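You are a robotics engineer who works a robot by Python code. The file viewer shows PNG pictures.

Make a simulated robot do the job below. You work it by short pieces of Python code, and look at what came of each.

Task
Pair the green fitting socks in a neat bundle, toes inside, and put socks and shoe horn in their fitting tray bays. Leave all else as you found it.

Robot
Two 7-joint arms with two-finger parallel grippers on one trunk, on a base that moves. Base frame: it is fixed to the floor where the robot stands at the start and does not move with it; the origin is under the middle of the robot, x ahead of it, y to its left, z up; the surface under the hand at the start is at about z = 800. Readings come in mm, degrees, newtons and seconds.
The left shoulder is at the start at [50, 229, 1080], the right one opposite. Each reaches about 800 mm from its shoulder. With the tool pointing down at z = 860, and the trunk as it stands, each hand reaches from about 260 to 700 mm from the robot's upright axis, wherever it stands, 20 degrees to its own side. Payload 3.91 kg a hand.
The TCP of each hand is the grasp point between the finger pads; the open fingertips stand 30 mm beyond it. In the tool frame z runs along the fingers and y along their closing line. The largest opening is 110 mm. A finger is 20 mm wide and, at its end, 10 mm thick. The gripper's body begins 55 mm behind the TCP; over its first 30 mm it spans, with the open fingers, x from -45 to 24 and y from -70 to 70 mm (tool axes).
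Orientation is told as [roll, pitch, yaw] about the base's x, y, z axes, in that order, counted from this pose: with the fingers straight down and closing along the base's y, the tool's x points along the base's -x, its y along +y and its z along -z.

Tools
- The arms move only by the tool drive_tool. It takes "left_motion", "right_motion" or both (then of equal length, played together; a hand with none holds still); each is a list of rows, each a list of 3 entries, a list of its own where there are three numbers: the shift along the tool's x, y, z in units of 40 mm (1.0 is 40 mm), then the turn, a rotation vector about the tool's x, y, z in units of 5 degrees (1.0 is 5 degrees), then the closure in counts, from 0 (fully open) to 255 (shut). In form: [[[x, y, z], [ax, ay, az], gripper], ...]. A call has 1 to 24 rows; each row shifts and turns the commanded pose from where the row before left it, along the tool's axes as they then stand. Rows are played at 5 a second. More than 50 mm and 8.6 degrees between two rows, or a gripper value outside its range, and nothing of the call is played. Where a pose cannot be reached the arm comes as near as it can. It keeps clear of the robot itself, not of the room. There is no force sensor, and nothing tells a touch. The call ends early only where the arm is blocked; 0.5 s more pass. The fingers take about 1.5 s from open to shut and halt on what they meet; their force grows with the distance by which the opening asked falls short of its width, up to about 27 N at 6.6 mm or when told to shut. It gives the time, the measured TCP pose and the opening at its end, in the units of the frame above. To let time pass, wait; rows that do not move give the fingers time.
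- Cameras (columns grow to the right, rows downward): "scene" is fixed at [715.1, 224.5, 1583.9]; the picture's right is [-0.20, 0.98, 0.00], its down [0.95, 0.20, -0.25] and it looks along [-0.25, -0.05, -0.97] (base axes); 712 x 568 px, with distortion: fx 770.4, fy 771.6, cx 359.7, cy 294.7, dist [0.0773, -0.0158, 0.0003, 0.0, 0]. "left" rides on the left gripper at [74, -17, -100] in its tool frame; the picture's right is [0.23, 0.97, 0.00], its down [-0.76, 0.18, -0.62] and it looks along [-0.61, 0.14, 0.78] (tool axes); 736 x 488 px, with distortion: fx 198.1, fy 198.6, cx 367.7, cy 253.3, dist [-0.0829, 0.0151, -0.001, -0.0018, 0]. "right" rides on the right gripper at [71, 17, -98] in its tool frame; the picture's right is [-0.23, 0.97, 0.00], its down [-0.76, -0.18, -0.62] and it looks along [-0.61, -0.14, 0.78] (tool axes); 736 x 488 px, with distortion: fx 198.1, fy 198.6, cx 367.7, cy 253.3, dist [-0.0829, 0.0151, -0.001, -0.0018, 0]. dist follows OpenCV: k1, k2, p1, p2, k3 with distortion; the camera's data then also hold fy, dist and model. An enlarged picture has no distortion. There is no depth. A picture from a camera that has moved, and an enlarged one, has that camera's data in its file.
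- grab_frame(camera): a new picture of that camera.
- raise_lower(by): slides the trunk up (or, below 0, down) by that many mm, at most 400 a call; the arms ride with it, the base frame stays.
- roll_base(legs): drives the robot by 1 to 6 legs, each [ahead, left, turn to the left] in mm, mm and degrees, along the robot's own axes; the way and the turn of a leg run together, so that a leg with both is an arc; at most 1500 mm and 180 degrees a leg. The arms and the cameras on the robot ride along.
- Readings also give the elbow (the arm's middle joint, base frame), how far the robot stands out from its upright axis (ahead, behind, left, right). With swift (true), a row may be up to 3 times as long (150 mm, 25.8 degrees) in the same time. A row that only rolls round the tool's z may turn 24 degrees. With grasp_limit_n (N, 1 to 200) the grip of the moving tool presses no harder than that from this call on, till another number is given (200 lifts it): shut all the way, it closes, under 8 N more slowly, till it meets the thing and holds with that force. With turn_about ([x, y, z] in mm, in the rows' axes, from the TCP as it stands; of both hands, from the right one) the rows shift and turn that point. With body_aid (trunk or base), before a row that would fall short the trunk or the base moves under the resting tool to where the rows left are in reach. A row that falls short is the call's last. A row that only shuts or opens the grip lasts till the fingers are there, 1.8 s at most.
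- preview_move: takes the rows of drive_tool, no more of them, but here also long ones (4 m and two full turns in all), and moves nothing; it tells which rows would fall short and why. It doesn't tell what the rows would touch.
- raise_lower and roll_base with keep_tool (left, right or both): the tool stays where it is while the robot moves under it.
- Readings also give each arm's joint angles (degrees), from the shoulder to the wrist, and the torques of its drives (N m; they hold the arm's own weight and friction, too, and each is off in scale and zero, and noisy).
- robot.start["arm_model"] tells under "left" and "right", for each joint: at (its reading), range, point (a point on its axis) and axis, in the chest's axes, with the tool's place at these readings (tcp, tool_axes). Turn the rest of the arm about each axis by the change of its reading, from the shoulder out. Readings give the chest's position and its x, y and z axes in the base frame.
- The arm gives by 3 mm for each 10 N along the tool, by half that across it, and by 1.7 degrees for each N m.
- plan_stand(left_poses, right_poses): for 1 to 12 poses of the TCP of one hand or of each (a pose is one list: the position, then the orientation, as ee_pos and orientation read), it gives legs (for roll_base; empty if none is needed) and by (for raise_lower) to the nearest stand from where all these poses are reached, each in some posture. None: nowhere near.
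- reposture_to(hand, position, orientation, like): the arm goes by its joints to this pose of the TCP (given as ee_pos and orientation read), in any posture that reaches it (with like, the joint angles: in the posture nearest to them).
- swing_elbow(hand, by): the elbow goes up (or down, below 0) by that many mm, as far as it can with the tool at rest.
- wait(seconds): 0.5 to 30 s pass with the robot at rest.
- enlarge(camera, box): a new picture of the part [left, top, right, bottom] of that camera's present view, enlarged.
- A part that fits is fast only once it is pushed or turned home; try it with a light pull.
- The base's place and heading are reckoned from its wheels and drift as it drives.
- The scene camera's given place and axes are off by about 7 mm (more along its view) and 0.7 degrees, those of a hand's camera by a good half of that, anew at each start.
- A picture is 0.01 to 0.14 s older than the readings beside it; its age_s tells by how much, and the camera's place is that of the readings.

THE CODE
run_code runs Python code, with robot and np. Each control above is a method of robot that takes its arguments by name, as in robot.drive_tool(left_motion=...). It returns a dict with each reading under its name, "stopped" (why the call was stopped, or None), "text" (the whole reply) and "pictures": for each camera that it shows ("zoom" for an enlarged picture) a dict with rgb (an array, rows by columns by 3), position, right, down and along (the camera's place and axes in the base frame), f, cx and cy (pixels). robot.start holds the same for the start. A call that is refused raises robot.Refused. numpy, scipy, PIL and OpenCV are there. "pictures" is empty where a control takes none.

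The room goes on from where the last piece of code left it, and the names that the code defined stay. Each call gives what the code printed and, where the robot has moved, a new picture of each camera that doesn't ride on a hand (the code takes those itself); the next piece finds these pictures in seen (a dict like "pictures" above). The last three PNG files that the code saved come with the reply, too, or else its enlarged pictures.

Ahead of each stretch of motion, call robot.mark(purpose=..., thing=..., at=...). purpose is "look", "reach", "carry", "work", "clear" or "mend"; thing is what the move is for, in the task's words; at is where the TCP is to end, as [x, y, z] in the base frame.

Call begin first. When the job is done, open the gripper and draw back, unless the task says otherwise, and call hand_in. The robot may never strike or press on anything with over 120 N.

Request:
begin()

```text
The code runs in /workdir/runs/start0.
clock: 0.0
left_ee_pos: [391.5, 369.4, 1011.7]
left_orientation: [0.0, 0.0, 0.1]
left_grip_width: 110.3
left_joint angles: [-20.6, 117.8, 27.1, 108.7, 115.8, -85.5, 29.1]
left_joint torques: [8.22, 7.66, 5.18, -2.03, -0.05, -0.04, -0.02]
left_elbow: [120.7, 501.5, 1216.3]
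right_ee_pos: [414.9, 42.4, 973.7]
right_orientation: [0.0, 0.0, 0.0]
right_grip_width: 110.2
right_joint angles: [89.3, 5.7, -73.9, 89.2, -90.9, 106.0, -96.8]
right_joint torques: [12.26, 1.54, 5.39, 0.94, -0.15, 0.04, 0.1]
right_elbow: [357.6, -241.9, 1085.2]
trunk travel left (down, up): [-300.0, 203.0]
robot x, y, heading: [1.0, 1.6, 0.1]
stands out: [459.0, 295.0, 572.0, 299.0]
chest position: [0.0, -0.3, 1079.7]
chest axes: [[1.0, 0.0, 0.0], [0.0, 1.0, 0.0], [0.0, 0.0, 1.0]]
at 0 s; pictures: scene
```

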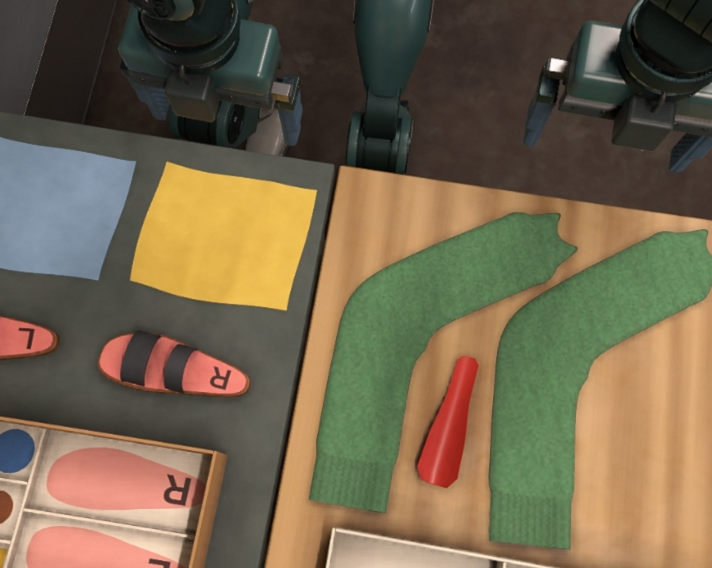

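```python
from PIL import Image
import json
print(robot.start.keys())
print(robot.start['text'] if 'text' in robot.start else '')
print(robot.start['arm_model'])
for c in ['left','right']:
    r=robot.grab_frame(camera=c)
    p=r['pictures'][c]
    print({k:v for k,v in p.items() if k!='rgb'})
    Image.fromarray(p['rgb']).resize((1472,976),Image.LANCZOS).save(f'{c}0.png')
p=robot.start['pictures']['scene']
print({k:v for k,v in p.items() if k!='rgb'})
Image.fromarray(p['rgb']).resize((1424,1136),Image.LANCZOS).save('scene0.png')
```

```text
dict_keys(['stopped', 'text', 'clock', 'left_ee_pos', 'left_orientation', 'left_grip_width', 'left_joint angles', 'left_joint torques', 'left_elbow', 'right_ee_pos', 'right_orientation', 'right_grip_width', 'right_joint angles', 'right_joint torques', 'right_elbow', 'trunk travel left (down, up)', 'robot x, y, heading', 'stands out', 'chest position', 'chest axes', 'pictures', 'arm_model'])
clock: 0.0
left_ee_pos: [391.5, 369.4, 1011.7]
left_orientation: [0.0, 0.0, 0.1]
left_grip_width: 110.3
left_joint angles: [-20.6, 117.8, 27.1, 108.7, 115.8, -85.5, 29.1]
left_joint torques: [8.22, 7.66, 5.18, -2.03, -0.05, -0.04, -0.02]
left_elbow: [120.7, 501.5, 1216.3]
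right_ee_pos: [414.9, 42.4, 973.7]
right_orientation: [0.0, 0.0, 0.0]
right_grip_width: 110.2
right_joint angles: [89.3, 5.7, -73.9, 89.2, -90.9, 106.0, -96.8]
right_joint torques: [12.26, 1.54, 5.39, 0.94, -0.15, 0.04, 0.1]
right_elbow: [357.6, -241.9, 1085.2]
trunk travel left (down, up): [-300.0, 203.0]
robot x, y, heading: [1.0, 1.6, 0.1]
stands out: [459.0, 295.0, 572.0, 299.0]
chest position: [0.0, -0.3, 1079.7]
chest axes: [[1.0, 0.0, 0.0], [0.0, 1.0, 0.0], [0.0, 0.0, 1.0]]
{'left': {'at': [-20.57, 117.79, 27.08, 108.67, 115.77, -85.46, 29.13], 'range': [[-66.0, 170.0], [-23.0, 147.0], [-147.0, 147.0], [2.0, 144.0], [-164.0, 164.0], [-115.0, 115.0], [-172.0, 172.0]], 'point': [[50.0, 164.6, 0.0], [50.0, 229.0, 0.0], [65.2, 311.3, 40.6], [120.3, 499.0, 136.6], [213.3, 467.9, 137.7], [391.0, 369.1, 121.6], [391.1, 369.1, 66.6]], 'axis': [[0.0, -1.0, 0.0], [0.9362, 0.0, -0.3514], [-0.1638, -0.8847, -0.4365], [0.1493, 0.4151, -0.8974], [-0.8713, 0.4843, 0.079], [-0.4859, -0.874, -0.0006], [-0.0004, -0.0004, 1.0]], 'slides': [False, False, False, False, False, False, False], 'tcp': [391.1, 369.2, -68.4], 'tool_axes': [[-1.0, -0.0011, -0.0004], [-0.0011, 1.0, 0.0004], [0.0004, 0.0004, -1.0]]}, 'right': {'at': [89.3, 5.73, -73.89, 89.19, -90.95, 106.03, -96.76], 'range': [[-66.0, 170.0], [-23.0, 147.0], [-147.0, 147.0], [2.0, 144.0], [-164.0, 164.0], [-115.0, 115.0], [-172.0, 172.0]], 'point': [[50.0, -164.6, 0.0], [50.0, -229.0, 0.0], [142.5, -238.3, -1.1], [360.4, -240.8, 1.8], [391.2, -151.5, 28.0], [414.3, 43.2, 84.3], [414.3, 43.2, 29.3]], 'axis': [[0.0, -1.0, 0.0], [-0.0122, 0.0, -0.9999], [0.9949, -0.0998, -0.0121], [-0.016, -0.2761, 0.961], [0.1133, 0.9544, 0.2761], [-0.993, 0.1178, 0.0001], [-0.0001, 0.0001, -1.0]], 'slides': [False, False, False, False, False,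 False, False], 'tcp': [414.2, 43.2, -105.7], 'tool_axes': [[-1.0, 0.0001, 0.0001], [0.0001, 1.0, 0.0001], [-0.0001, 0.0001, -1.0]]}}
{'position': array([ 316.2,  350.4, 1110.7]), 'right': array([-2.284e-01,  9.736e-01, -9.000e-04]), 'down': array([0.761 , 0.1792, 0.6234]), 'along': array([ 0.6071,  0.1417, -0.7818]), 'f': 198.1, 'cx': 367.7, 'cy': 253.3, 'fy': 198.6, 'dist': array([-0.0829,  0.0151, -0.001 , -0.0018,  0.    ]), 'model': 'radial', 'age_s': 0.091}
{'position': array([ 342.2,   58.1, 1071.3]), 'right': array([2.273e-01, 9.738e-01, 8.000e-04]), 'down': array([ 0.7627, -0.1785,  0.6216]), 'along': array([ 0.6055, -0.1407, -0.7833]), 'f': 198.1, 'cx': 367.7, 'cy': 253.3, 'fy': 198.6, 'dist': array([-0.0829,  0.0151, -0.001 , -0.0018,  0.    ]), 'model': 'radial', 'age_s': 0.095}
{'position': array([ 715.1,  224.5, 1583.9]), 'right': array([-0.2031,  0.9792,  0.    ]), 'down': array([ 0.9478,  0.1965, -0.2512]), 'along': array([-0.246 , -0.051 , -0.9679]), 'f': 770.4, 'cx': 359.7, 'cy': 294.7, 'fy': 771.6, 'dist': array([ 0.0773, -0.0158,  0.0003,  0.    ,  0.    ]), 'model': 'radial', 'age_s': 0.097}
at 0 s; pictures: left0.png, right0.png, scene0.png
```

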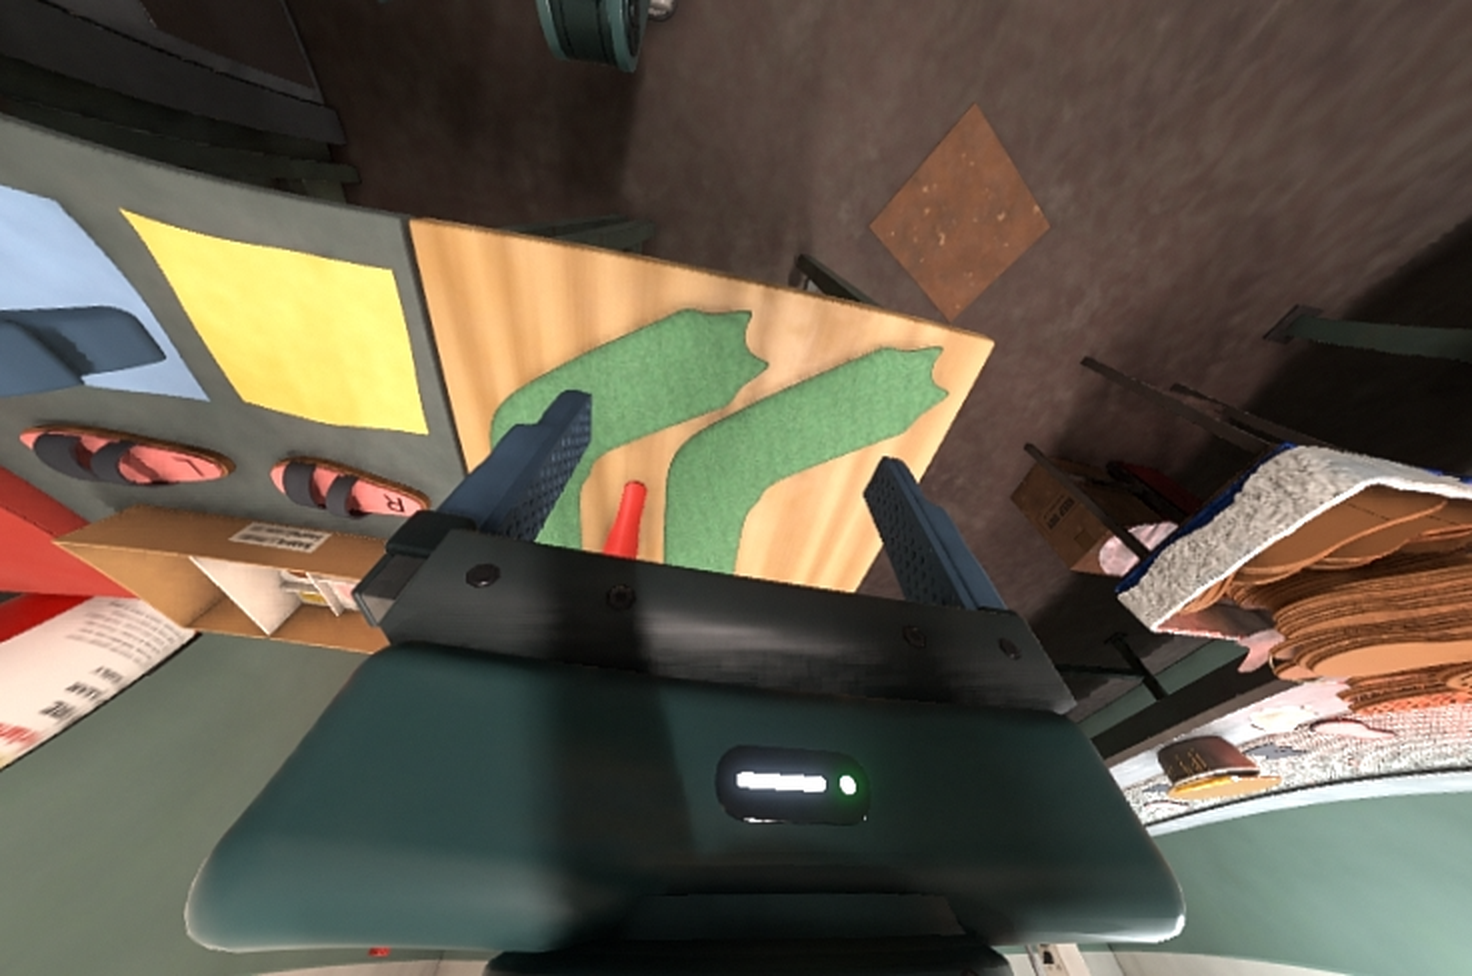

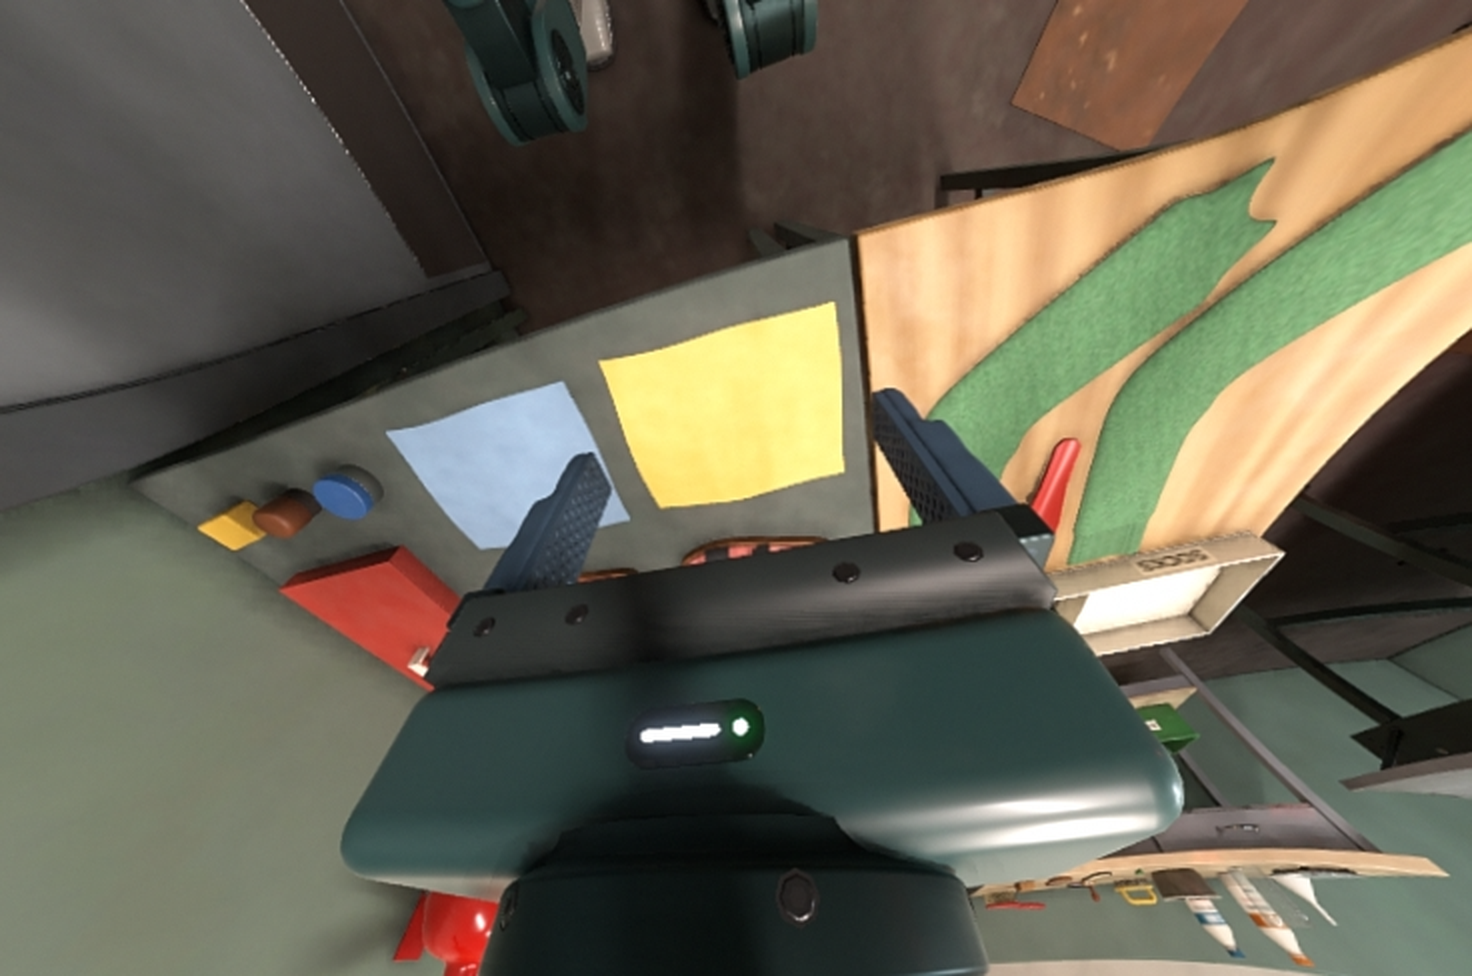

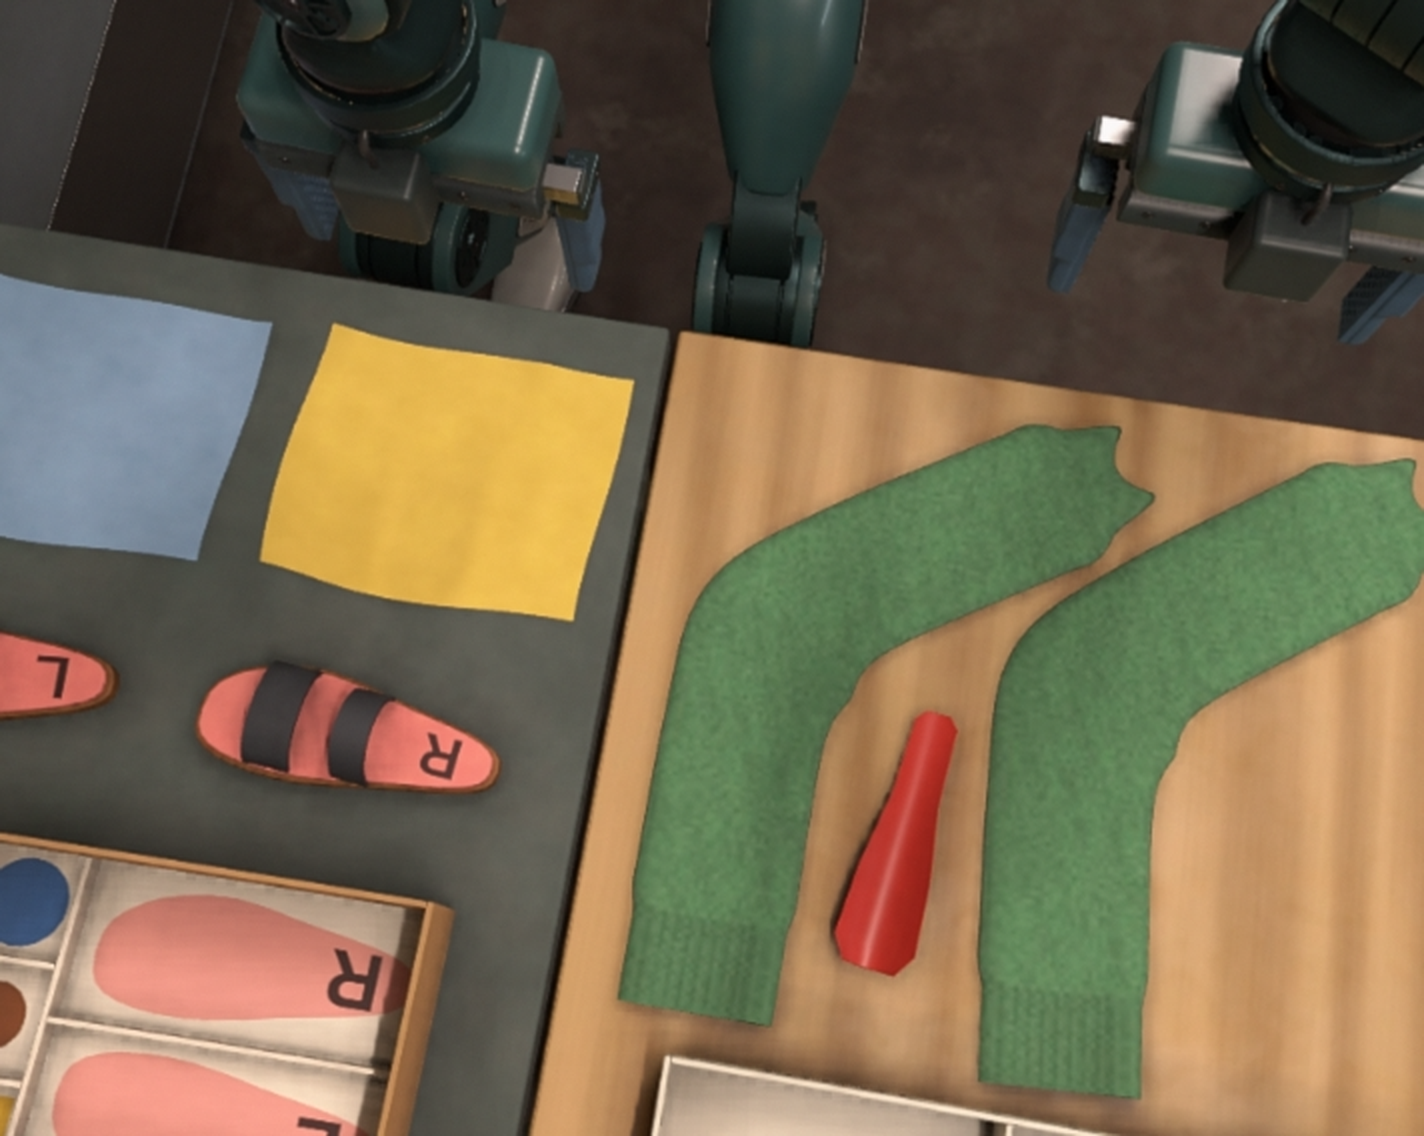

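```python
import cv2
from PIL import Image, ImageDraw
from scipy.spatial.transform import Rotation as Rot
def K(p): return np.array([[p['f'],0,p['cx']],[0,p.get('fy',p['f']),p['cy']],[0,0,1]])
def Dm(p):
    d=p.get('dist',None)
    return np.zeros(5) if d is None else np.array(d,float)
def Rc(p): return np.array([p['right'],p['down'],p['along']])
def ray(p,u,v):
    n=cv2.undistortPointsIter(np.array([[[u,v]]],float),K(p),Dm(p),None,None,(3,100,1e-9))[0,0]
    d=Rc(p).T@np.array([n[0],n[1],1]); return d/np.linalg.norm(d)
def onz(p,u,v,z=800):
    d=ray(p,u,v); o=np.array(p['position']); return o+d*(z-o[2])/d[2]
def proj(p,P):
    P=np.atleast_2d(np.array(P,float)); q=(P-np.array(p['position']))@Rc(p).T
    x=q[:,0]/q[:,2]; y=q[:,1]/q[:,2]; k=Dm(p); r2=x*x+y*y
    rad=1+k[0]*r2+k[1]*r2**2+k[4]*r2**3
    xd=x*rad+2*k[2]*x*y+k[3]*(r2+2*x*x); yd=y*rad+k[2]*(r2+2*y*y)+2*k[3]*x*y
    Km=K(p); uv=np.stack([Km[0,0]*xd+Km[0,2],Km[1,1]*yd+Km[1,2]],1)
    uv[q[:,2]<=1]=-1e4
    return uv
def ortho(p,x0,x1,y0,y1,z=800,s=2,grid=50,name=None):
    # picture: up = +x, left = +y
    xs=x1-np.arange(int((x1-x0)*s))/s; ys=y1-np.arange(int((y1-y0)*s))/s
    X,Y=np.meshgrid(xs,ys,indexing='ij')
    uv=proj(p,np.stack([X.ravel(),Y.ravel(),np.full(X.size,z)],1)).reshape(X.shape+(2,)).astype(np.float32)
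    im=cv2.remap(p['rgb'],uv[...,0],uv[...,1],cv2.INTER_CUBIC)
    I=Image.fromarray(im); d=ImageDraw.Draw(I,'RGBA')
    if grid:
        for x in range(int(np.ceil(x0/grid)*grid),int(x1)+1,grid):
            d.line([(0,(x1-x)*s),(I.width,(x1-x)*s)],fill=(255,255,255,70)); d.text((2,(x1-x)*s+1),str(x),fill=(255,255,0,255))
        for y in range(int(np.ceil(y0/grid)*grid),int(y1)+1,grid):
            d.line([((y1-y)*s,0),((y1-y)*s,I.height)],fill=(255,255,255,70)); d.text(((y1-y)*s+2,2),str(y),fill=(0,255,255,255))
    if name: I.save(name)
    return I
def tri(obs):
    A=np.zeros((3,3)); b=np.zeros(3)
    for p,u,v in obs:
        d=ray(p,u,v); M=np.eye(3)-np.outer(d,d); A+=M; b+=M@np.array(p['position'])
    P=np.linalg.solve(A,b)
    return P,[float(np.linalg.norm(np.cross(P-np.array(p['position']),ray(p,u,v)))) for p,u,v in obs]
S0=robot.start['pictures']['scene']
L0=robot.grab_frame(camera='left')['pictures']['left']
R0=robot.grab_frame(camera='right')['pictures']['right']
ortho(S0,300,950,50,650,name='a.png'); ortho(L0,300,950,50,650,name='b.png'); ortho(R0,300,1050,50,700,s=1.6,name='c.png')
for nm,o in [('corner',[(S0,340,166),(L0,411/2,219/2),(R0,858/2,236/2)]),('yellow',[(S0,316.5,190),(L0,393/2,269/2),(R0,835/2,303/2)]),('yellow2',[(S0,166.5,162),(L0,120/2,209/2),(R0,600/2,361/2)]),('toe',[(S0,559,213.5),(L0,750/2,312/2),(R0,1274/2,158/2)]),('toe2',[(S0,577,248),(L0,769/2,365/2),(R0,1277/2,222/2)]),('horn',[(S0,468,357),(L0,636/2,482/2),(R0,1070/2,438/2)])]:
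    print(nm,tri(o))
```

```text
corner (array([371.83965408, 129.58310359, 785.56344916]), [1.262205505752077, 1.7200170496111362, 2.1858279107395724])
yellow (array([406.80709977, 110.91812565, 789.85707945]), [1.043757987552233, 1.637141978633769, 2.1703258949566075])
yellow2 (array([408.23387917, -56.09845846, 793.86281717]), [1.5566076884017055, 2.1951276184569, 1.3571263209499556])
toe (array([381.37563816, 376.24436521, 784.92471316]), [3.370203627104204, 0.7622013785394154, 3.714396092466264])
toe2 (array([416.83367408, 401.0653065 , 784.45636068]), [3.60144346692729, 1.6785678551875225, 3.738248315356324])
horn (array([556.68676827, 305.34201473, 787.27669057]), [1.9918611568896316, 2.3256952904514705, 2.454222575874717])
at 0 s; pictures: a.png, b.png, c.png
```

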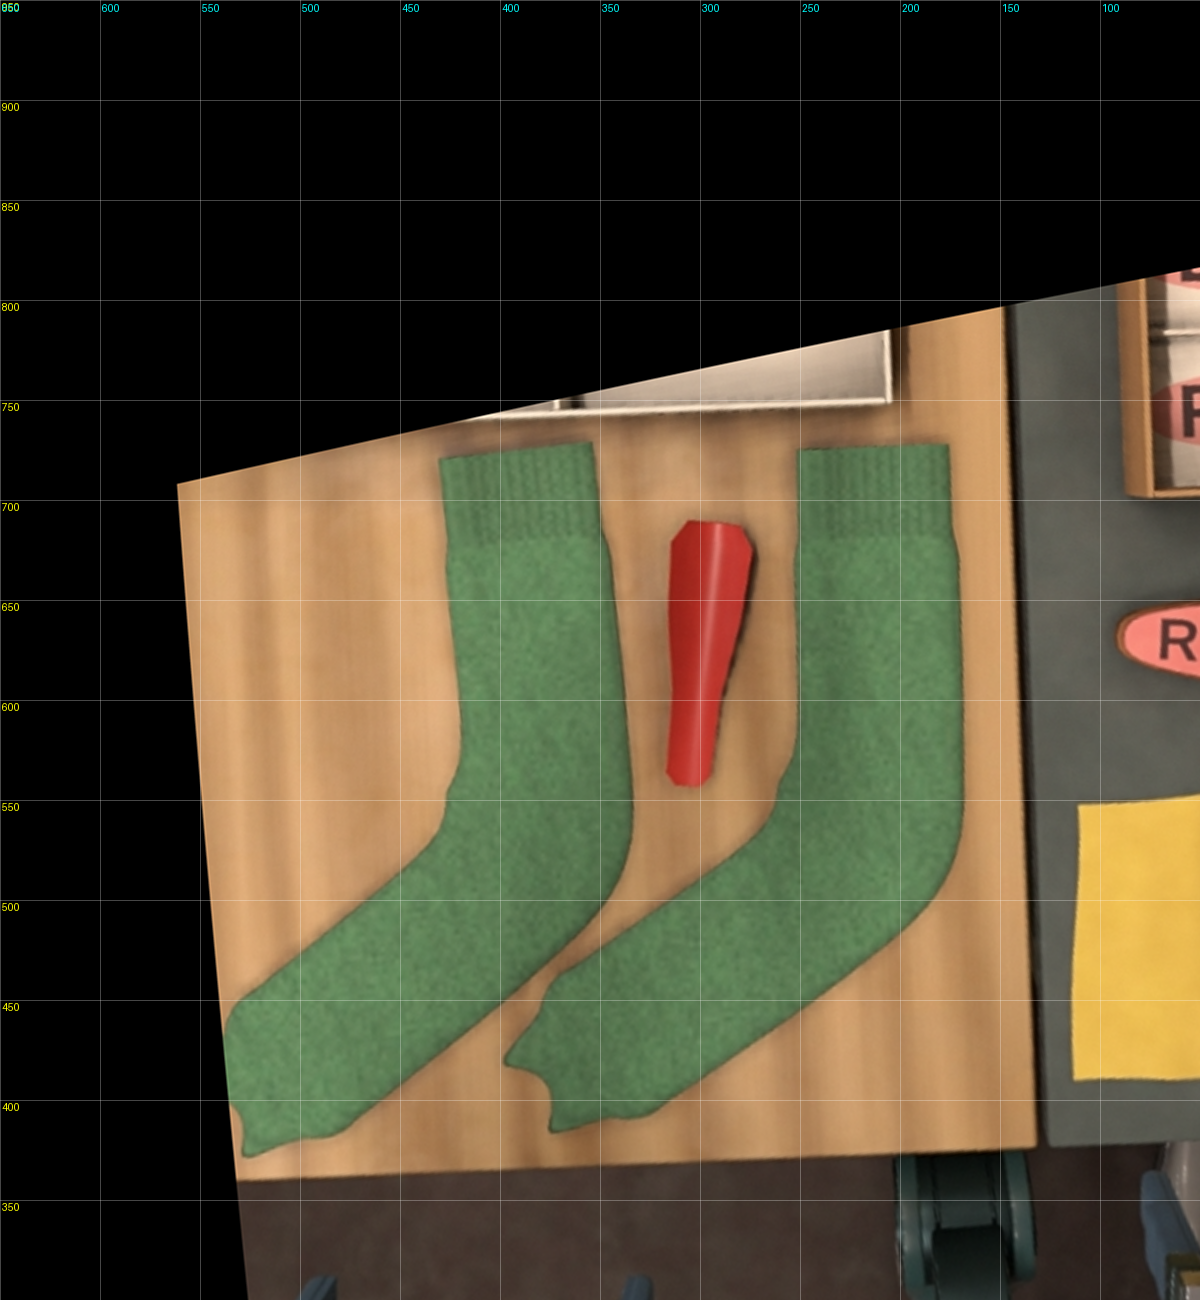

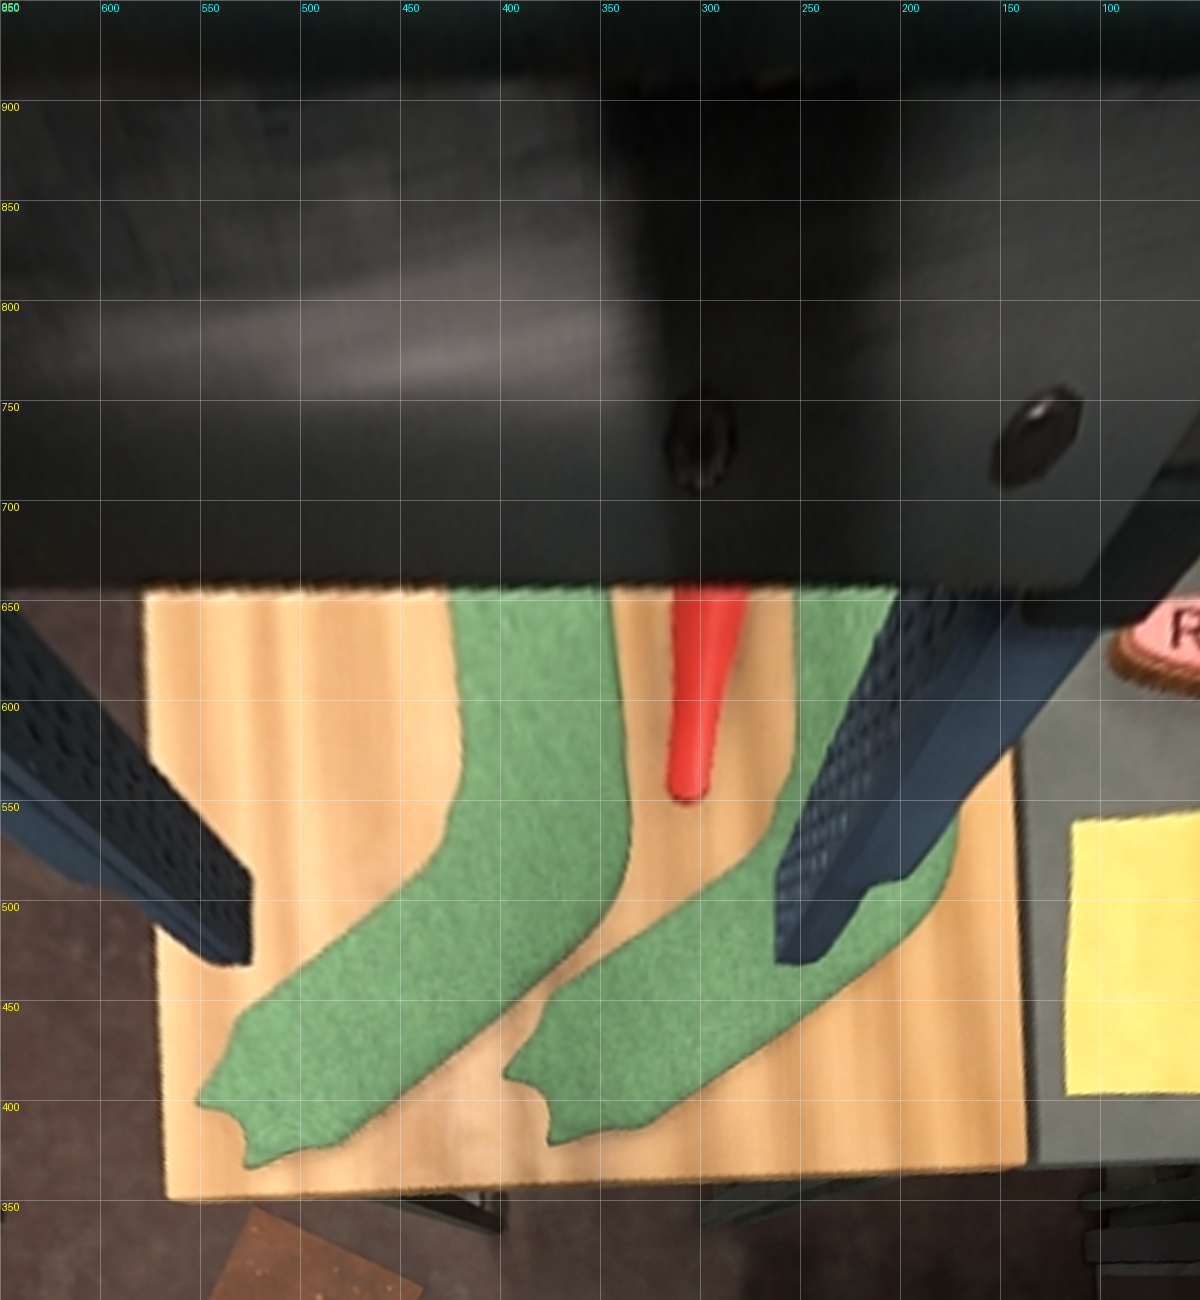

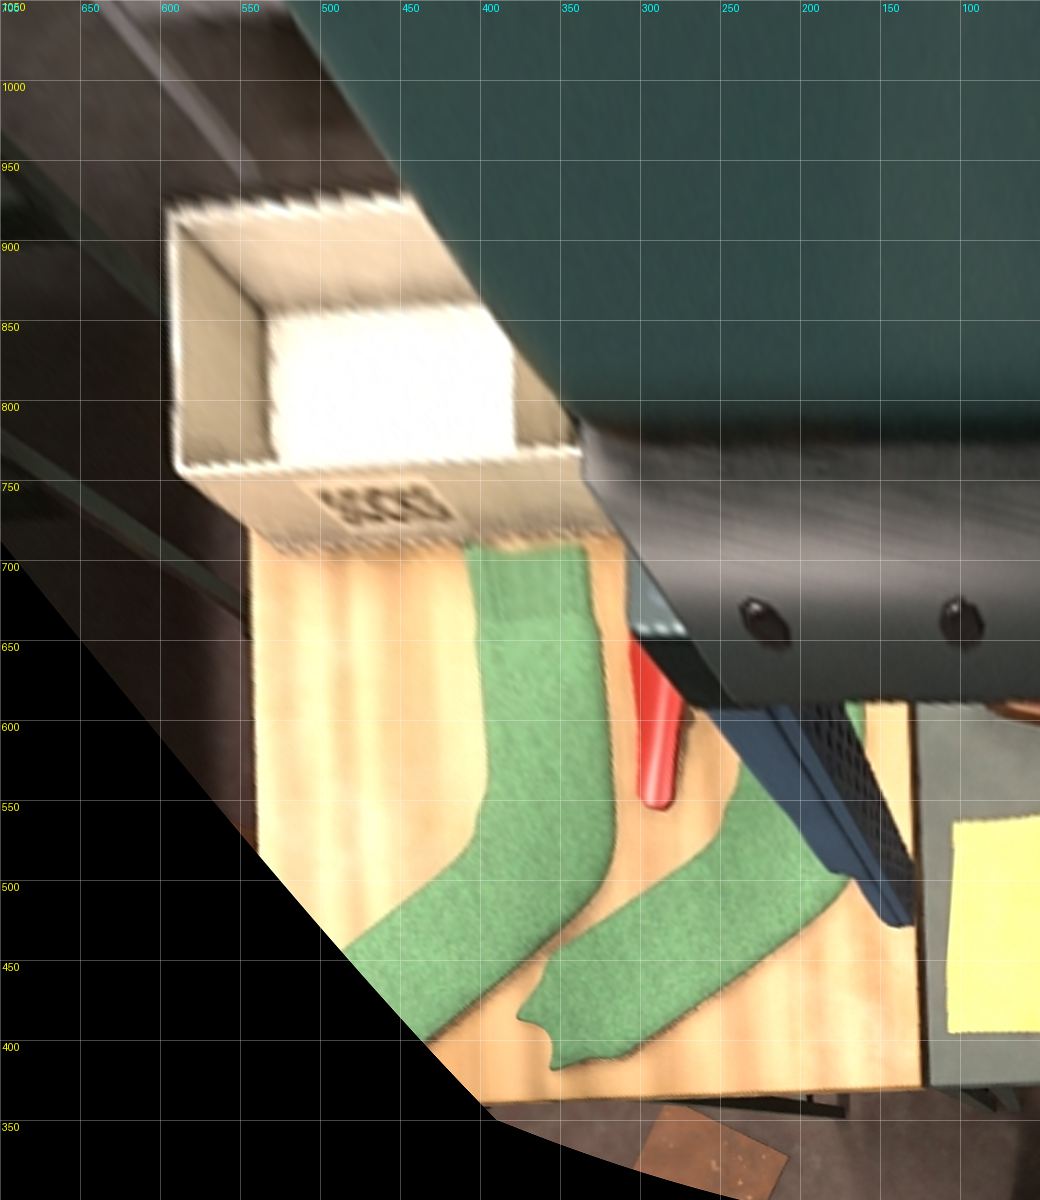

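```python
z=robot.enlarge(camera='scene',box=[400,330,600,568])['pictures']['zoom']; Image.fromarray(z['rgb']).save('a.png'); print(z['rgb'].shape)
z=robot.enlarge(camera='left',box=[120,0,620,200])['pictures']['zoom']; Image.fromarray((255*(z['rgb']/255.)**0.55).astype(np.uint8)).save('b.png')
z=robot.enlarge(camera='right',box=[180,0,680,200])['pictures']['zoom']; Image.fromarray((255*(z['rgb']/255.)**0.55).astype(np.uint8)).save('c.png')
print(onz(S0,380,170,60), onz(S0,205,145,60))
```

```text
(571, 712, 3)
[ 50.86373189 130.92641383  60.        ] [  71.51200554 -246.89584057   60.        ]
at 0 s; pictures: a.png, b.png, c.png
```

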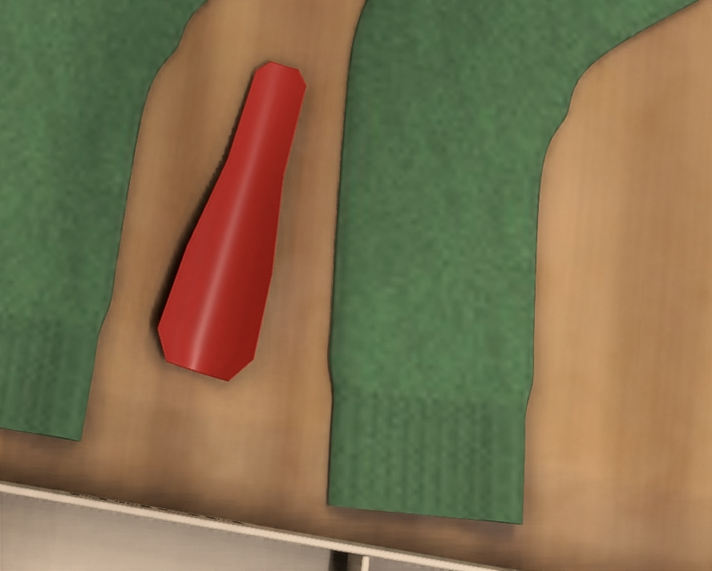

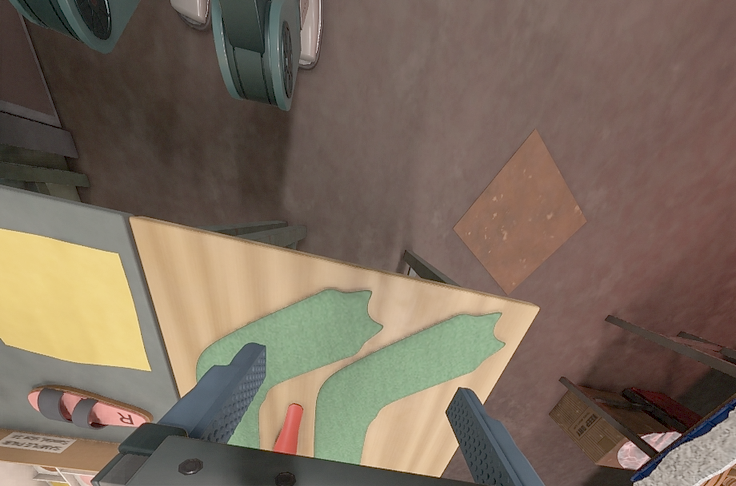

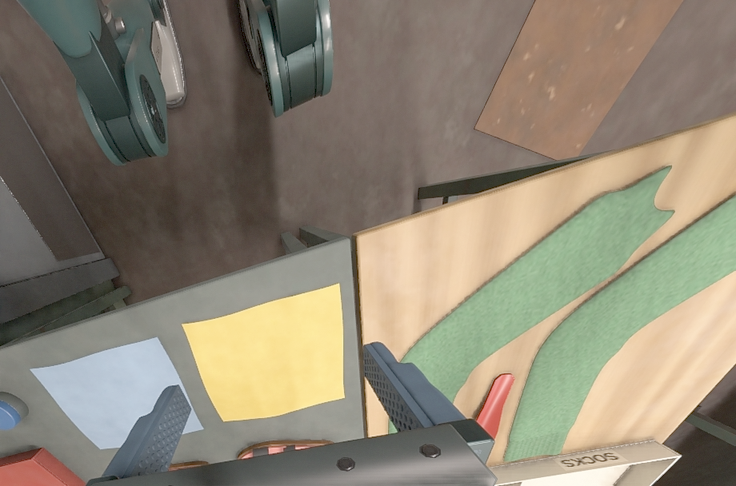

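```python
print('knee front',tri([(S0,380,172),(L0,590/2,68/2),(R0,775/2,66/2)]))
print('leg L', onz(L0,803/2,258/2,0), onz(R0,943/2,182/2,0))
print('leg mid', onz(L0,650/2,225/2,0), onz(R0,785/2,226/2,0), onz(R0,755/2,233/2,0))
print('cart', onz(L0,1085/2,360/2,0), onz(L0,1030/2,447/2,0), onz(L0,1280/2,325/2,0))
ortho(L0,-400,1200,-600,1600,z=0,s=0.55,grid=200,name='a.png')
im=np.array(Image.open('a.png')); Image.fromarray((255*(im/255.)**0.55).astype(np.uint8)).save('a.png')
print(robot.plan_stand(left_poses=[[400,520,820,0,0,0],[810,455,840,0,0,0],[400,360,820,0,0,0]],right_poses=[[710,213,820,0,0,0],[710,392,820,0,0,0],[810,290,830,0,0,0]]))
```

```text
knee front (array([214.81756772, 144.08292204, 420.85410835]), [10.191071586641145, 2.587319255579141, 7.773281265831974])
leg L [385.60651143 536.32847732   0.        ] [392.90381383 516.37776306   0.        ]
leg mid [401.69773002 163.83397902   0.        ] [406.30698862 160.62528676   0.        ] [405.06257837  91.18383248   0.        ]
cart [ 409.44889959 1428.62859517    0.        ] [ 705.49094559 1455.65874598    0.        ] [ 172.84335244 1931.78405907    0.        ]
{'stopped': None, 'text': 'legs: None\nby: None', 'legs': None, 'by': None, 'pictures': {}}
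at 0 s; pictures: scene, a.png
```

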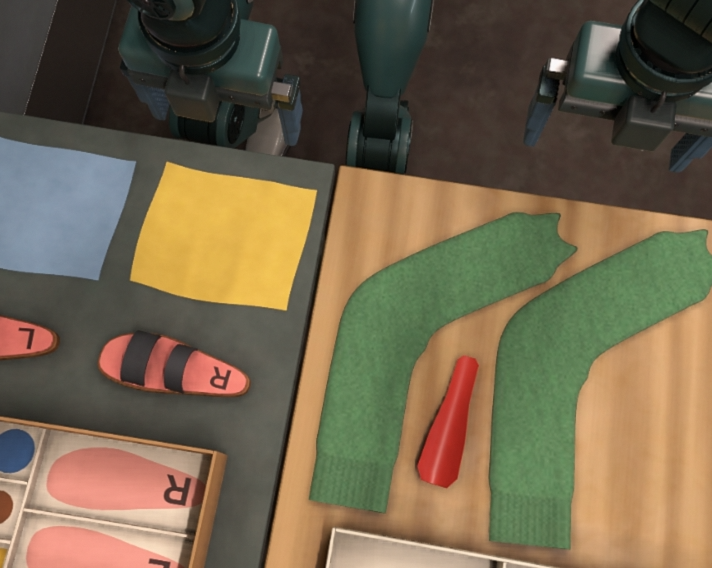

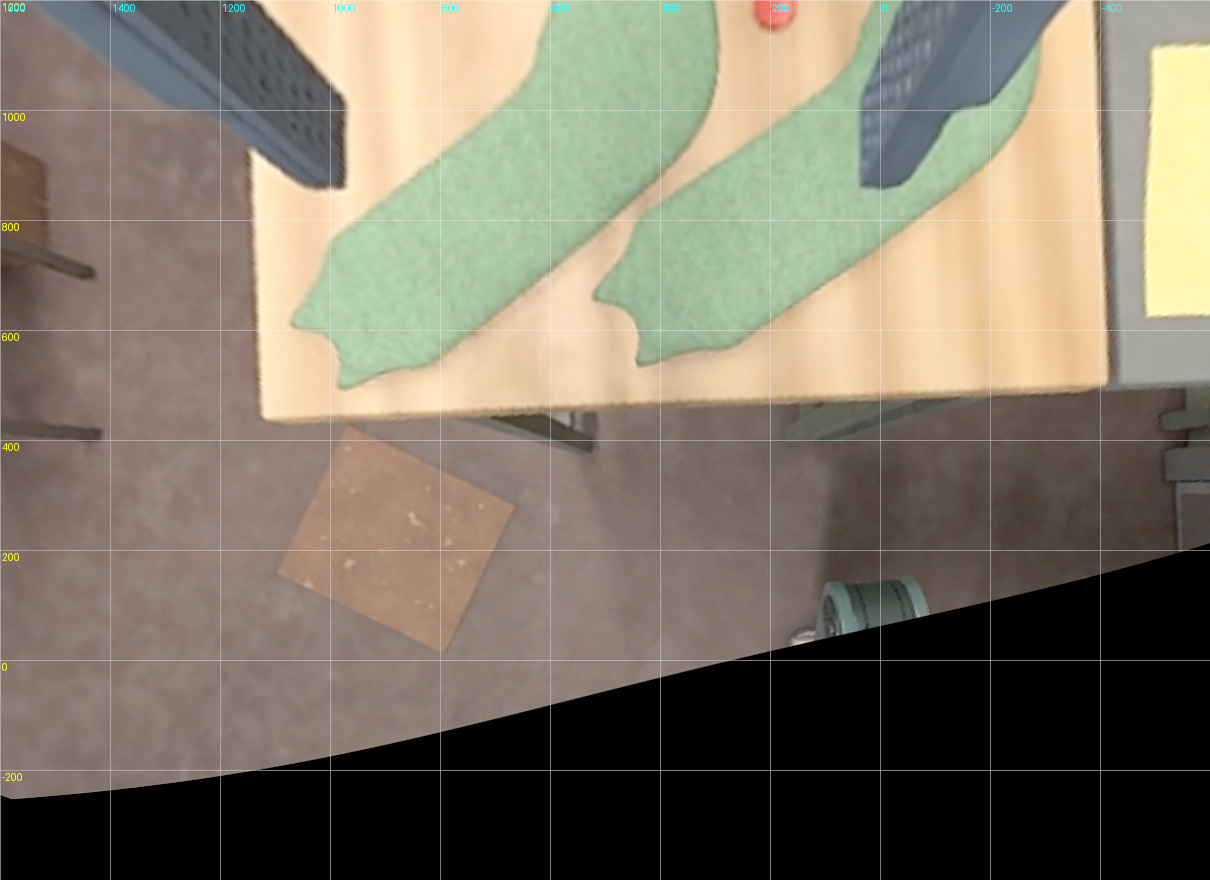

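```python
def gam(n,g=0.55):
    im=np.array(Image.open(n)); Image.fromarray((255*(im/255.)**g).astype(np.uint8)).save(n)
ortho(R0,-200,3200,-200,3200,z=0,s=0.33,grid=200,name='a.png'); gam('a.png')
ortho(L0,-600,2400,0,3000,z=0,s=0.36,grid=200,name='b.png'); gam('b.png')
z=robot.enlarge(camera='right',box=[520,200,736,480])['pictures']['zoom']; Image.fromarray((255*(z['rgb']/255.)**0.55).astype(np.uint8)).save('c.png')
from scipy.optimize import least_squares
AM=robot.start['arm_model']
T0=np.diag([-1.,1,-1])
def ori2R(o): return Rot.from_euler('xyz',o,degrees=True).as_matrix()@T0
def R2ori(R): return Rot.from_matrix(R@T0).as_euler('xyz',degrees=True)
def fk(h,q):
    m=AM[h]; R=np.eye(3); t=np.zeros(3); pts=[]
    for i in range(7):
        a=np.array(m['axis'][i]); a/=np.linalg.norm(a); p=np.array(m['point'][i]); pts.append(R@p+t)
        Ri=Rot.from_rotvec(a*np.radians(q[i]-m['at'][i])).as_matrix()
        t=t+R@(p-Ri@p); R=R@Ri
    return R@np.array(m['tcp'])+t, R@np.array(m['tool_axes']).T, pts
def ik(h,P,Rt,stand,q0=None):
    bx,by,hd,cz=stand; Rb=Rot.from_euler('z',hd,degrees=True).as_matrix()
    Pc=Rb.T@(np.array(P,float)-[bx,by,cz]); Rcc=Rb.T@Rt
    rg=np.array(AM[h]['range']); q0=np.array(AM[h]['at'] if q0 is None else q0,float)
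    def f(q):
        p,R,_=fk(h,q); return np.r_[p-Pc,200*Rot.from_matrix(R@Rcc.T).as_rotvec(),0.01*(q-q0)]
    s=least_squares(f,np.clip(q0,rg[:,0]+3,rg[:,1]-3),bounds=(rg[:,0]+2,rg[:,1]-2))
    return s.x,np.linalg.norm(s.fun[:6])
for st in [(90,300,0,1080),(150,345,0,1080)]:
    print(st)
    for h,P,o in [('right',[705,213,820],[0,0,90]),('right',[705,213,820],[0,0,-90]),('right',[705,392,820],[0,0,90]),('left',[415,365,820],[0,0,36]),('left',[405,520,820],[0,0,42]),('left',[805,455,835],[0,-15,0]),('right',[785,250,830],[0,0,90])]:
        q,e=ik(h,P,ori2R(o),st); print(h,P,o,np.round(q),round(e,1))
for st in [(600,810,-90,1080)]:
    print(st)
    for h,P,o in [('left',[705,213,820],[0,0,-90]),('left',[705,392,820],[0,0,-90]),('right',[415,365,820],[0,0,-144]),('right',[415,365,820],[0,0,36]),('right',[405,520,820],[0,0,-138]),('left',[805,455,835],[0,0,-180]),('left',[600,390,825],[0,0,-180]),('left',[805,290,830],[0,0,-90])]:
        q,e=ik(h,P,ori2R(o),st); print(h,P,o,np.round(q),round(e,1))
```

```text
(90, 300, 0, 1080)
right [705, 213, 820] [0, 0, 90] [ 112.    7. -145.   88.  -98.   33. -170.] 115.4
right [705, 213, 820] [0, 0, -90] [  79.    5.  -80.   40. -104.   88.  -56.] 0.0
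right [705, 392, 820] [0, 0, 90] [ 103.  -10. -132.   69.  -90.   43. -170.] 122.5
left [415, 365, 820] [0, 0, 36] [-64. 145.  51. 131.  91. -50. 125.] 57.4
left [405, 520, 820] [0, 0, 42] [-57. 132.  35. 134.  86. -55. 118.] 0.0
left [805, 455, 835] [0, -15, 0] [-64. 145.  43.  86. 102. -32.  44.] 144.7
right [785, 250, 830] [0, 0, 90] [ 107.    1. -145.   73.  -99.   29. -170.] 147.0
(150, 345, 0, 1080)
right [705, 213, 820] [0, 0, 90] [ 115.   14. -145.  100. -101.   37. -170.] 96.7
right [705, 213, 820] [0, 0, -90] [  74.   23.  -76.   71. -106.   92.  -44.] 0.0
right [705, 392, 820] [0, 0, 90] [ 106.   -3. -130.   82.  -90.   47. -170.] 94.8
left [415, 365, 820] [0, 0, 36] [-64. 145.  54. 140.  87. -47. 135.] 88.8
left [405, 520, 820] [0, 0, 42] [-60. 142.  39. 142.  82. -53. 138.] 9.8
left [805, 455, 835] [0, -15, 0] [-64. 145.  46.  94.  96. -35.  54.] 127.4
right [785, 250, 830] [0, 0, 90] [ 112.    8. -145.   86. -100.   33. -170.] 124.4
(600, 810, -90, 1080)
left [705, 213, 820] [0, 0, -90] [-64. 145.  46.  96. 109. -42.  49.] 122.0
left [705, 392, 820] [0, 0, -90] [-64. 145.  48. 116.  99. -50.  71.] 46.8
right [415, 365, 820] [0, 0, -144] [  70.   44.  -78.  105. -104.   92.  -67.] 0.0
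right [415, 365, 820] [0, 0, 36] [ 118.   23. -145.  127. -128.   49. -170.] 123.7
right [405, 520, 820] [0, 0, -138] [  66.   59.  -81.  139. -107.   91.  -54.] 0.0
left [805, 455, 835] [0, 0, -180] [-56. 137.  38. 126.  96. -54. -19.] 0.0
left [600, 390, 825] [0, 0, -180] [-64. 145.  54. 120.  98. -44. -13.] 115.7
left [805, 290, 830] [0, 0, -90] [-64. 145.  42.  94. 112. -53.  44.] 29.5
at 0 s; pictures: a.png, b.png, c.png
```

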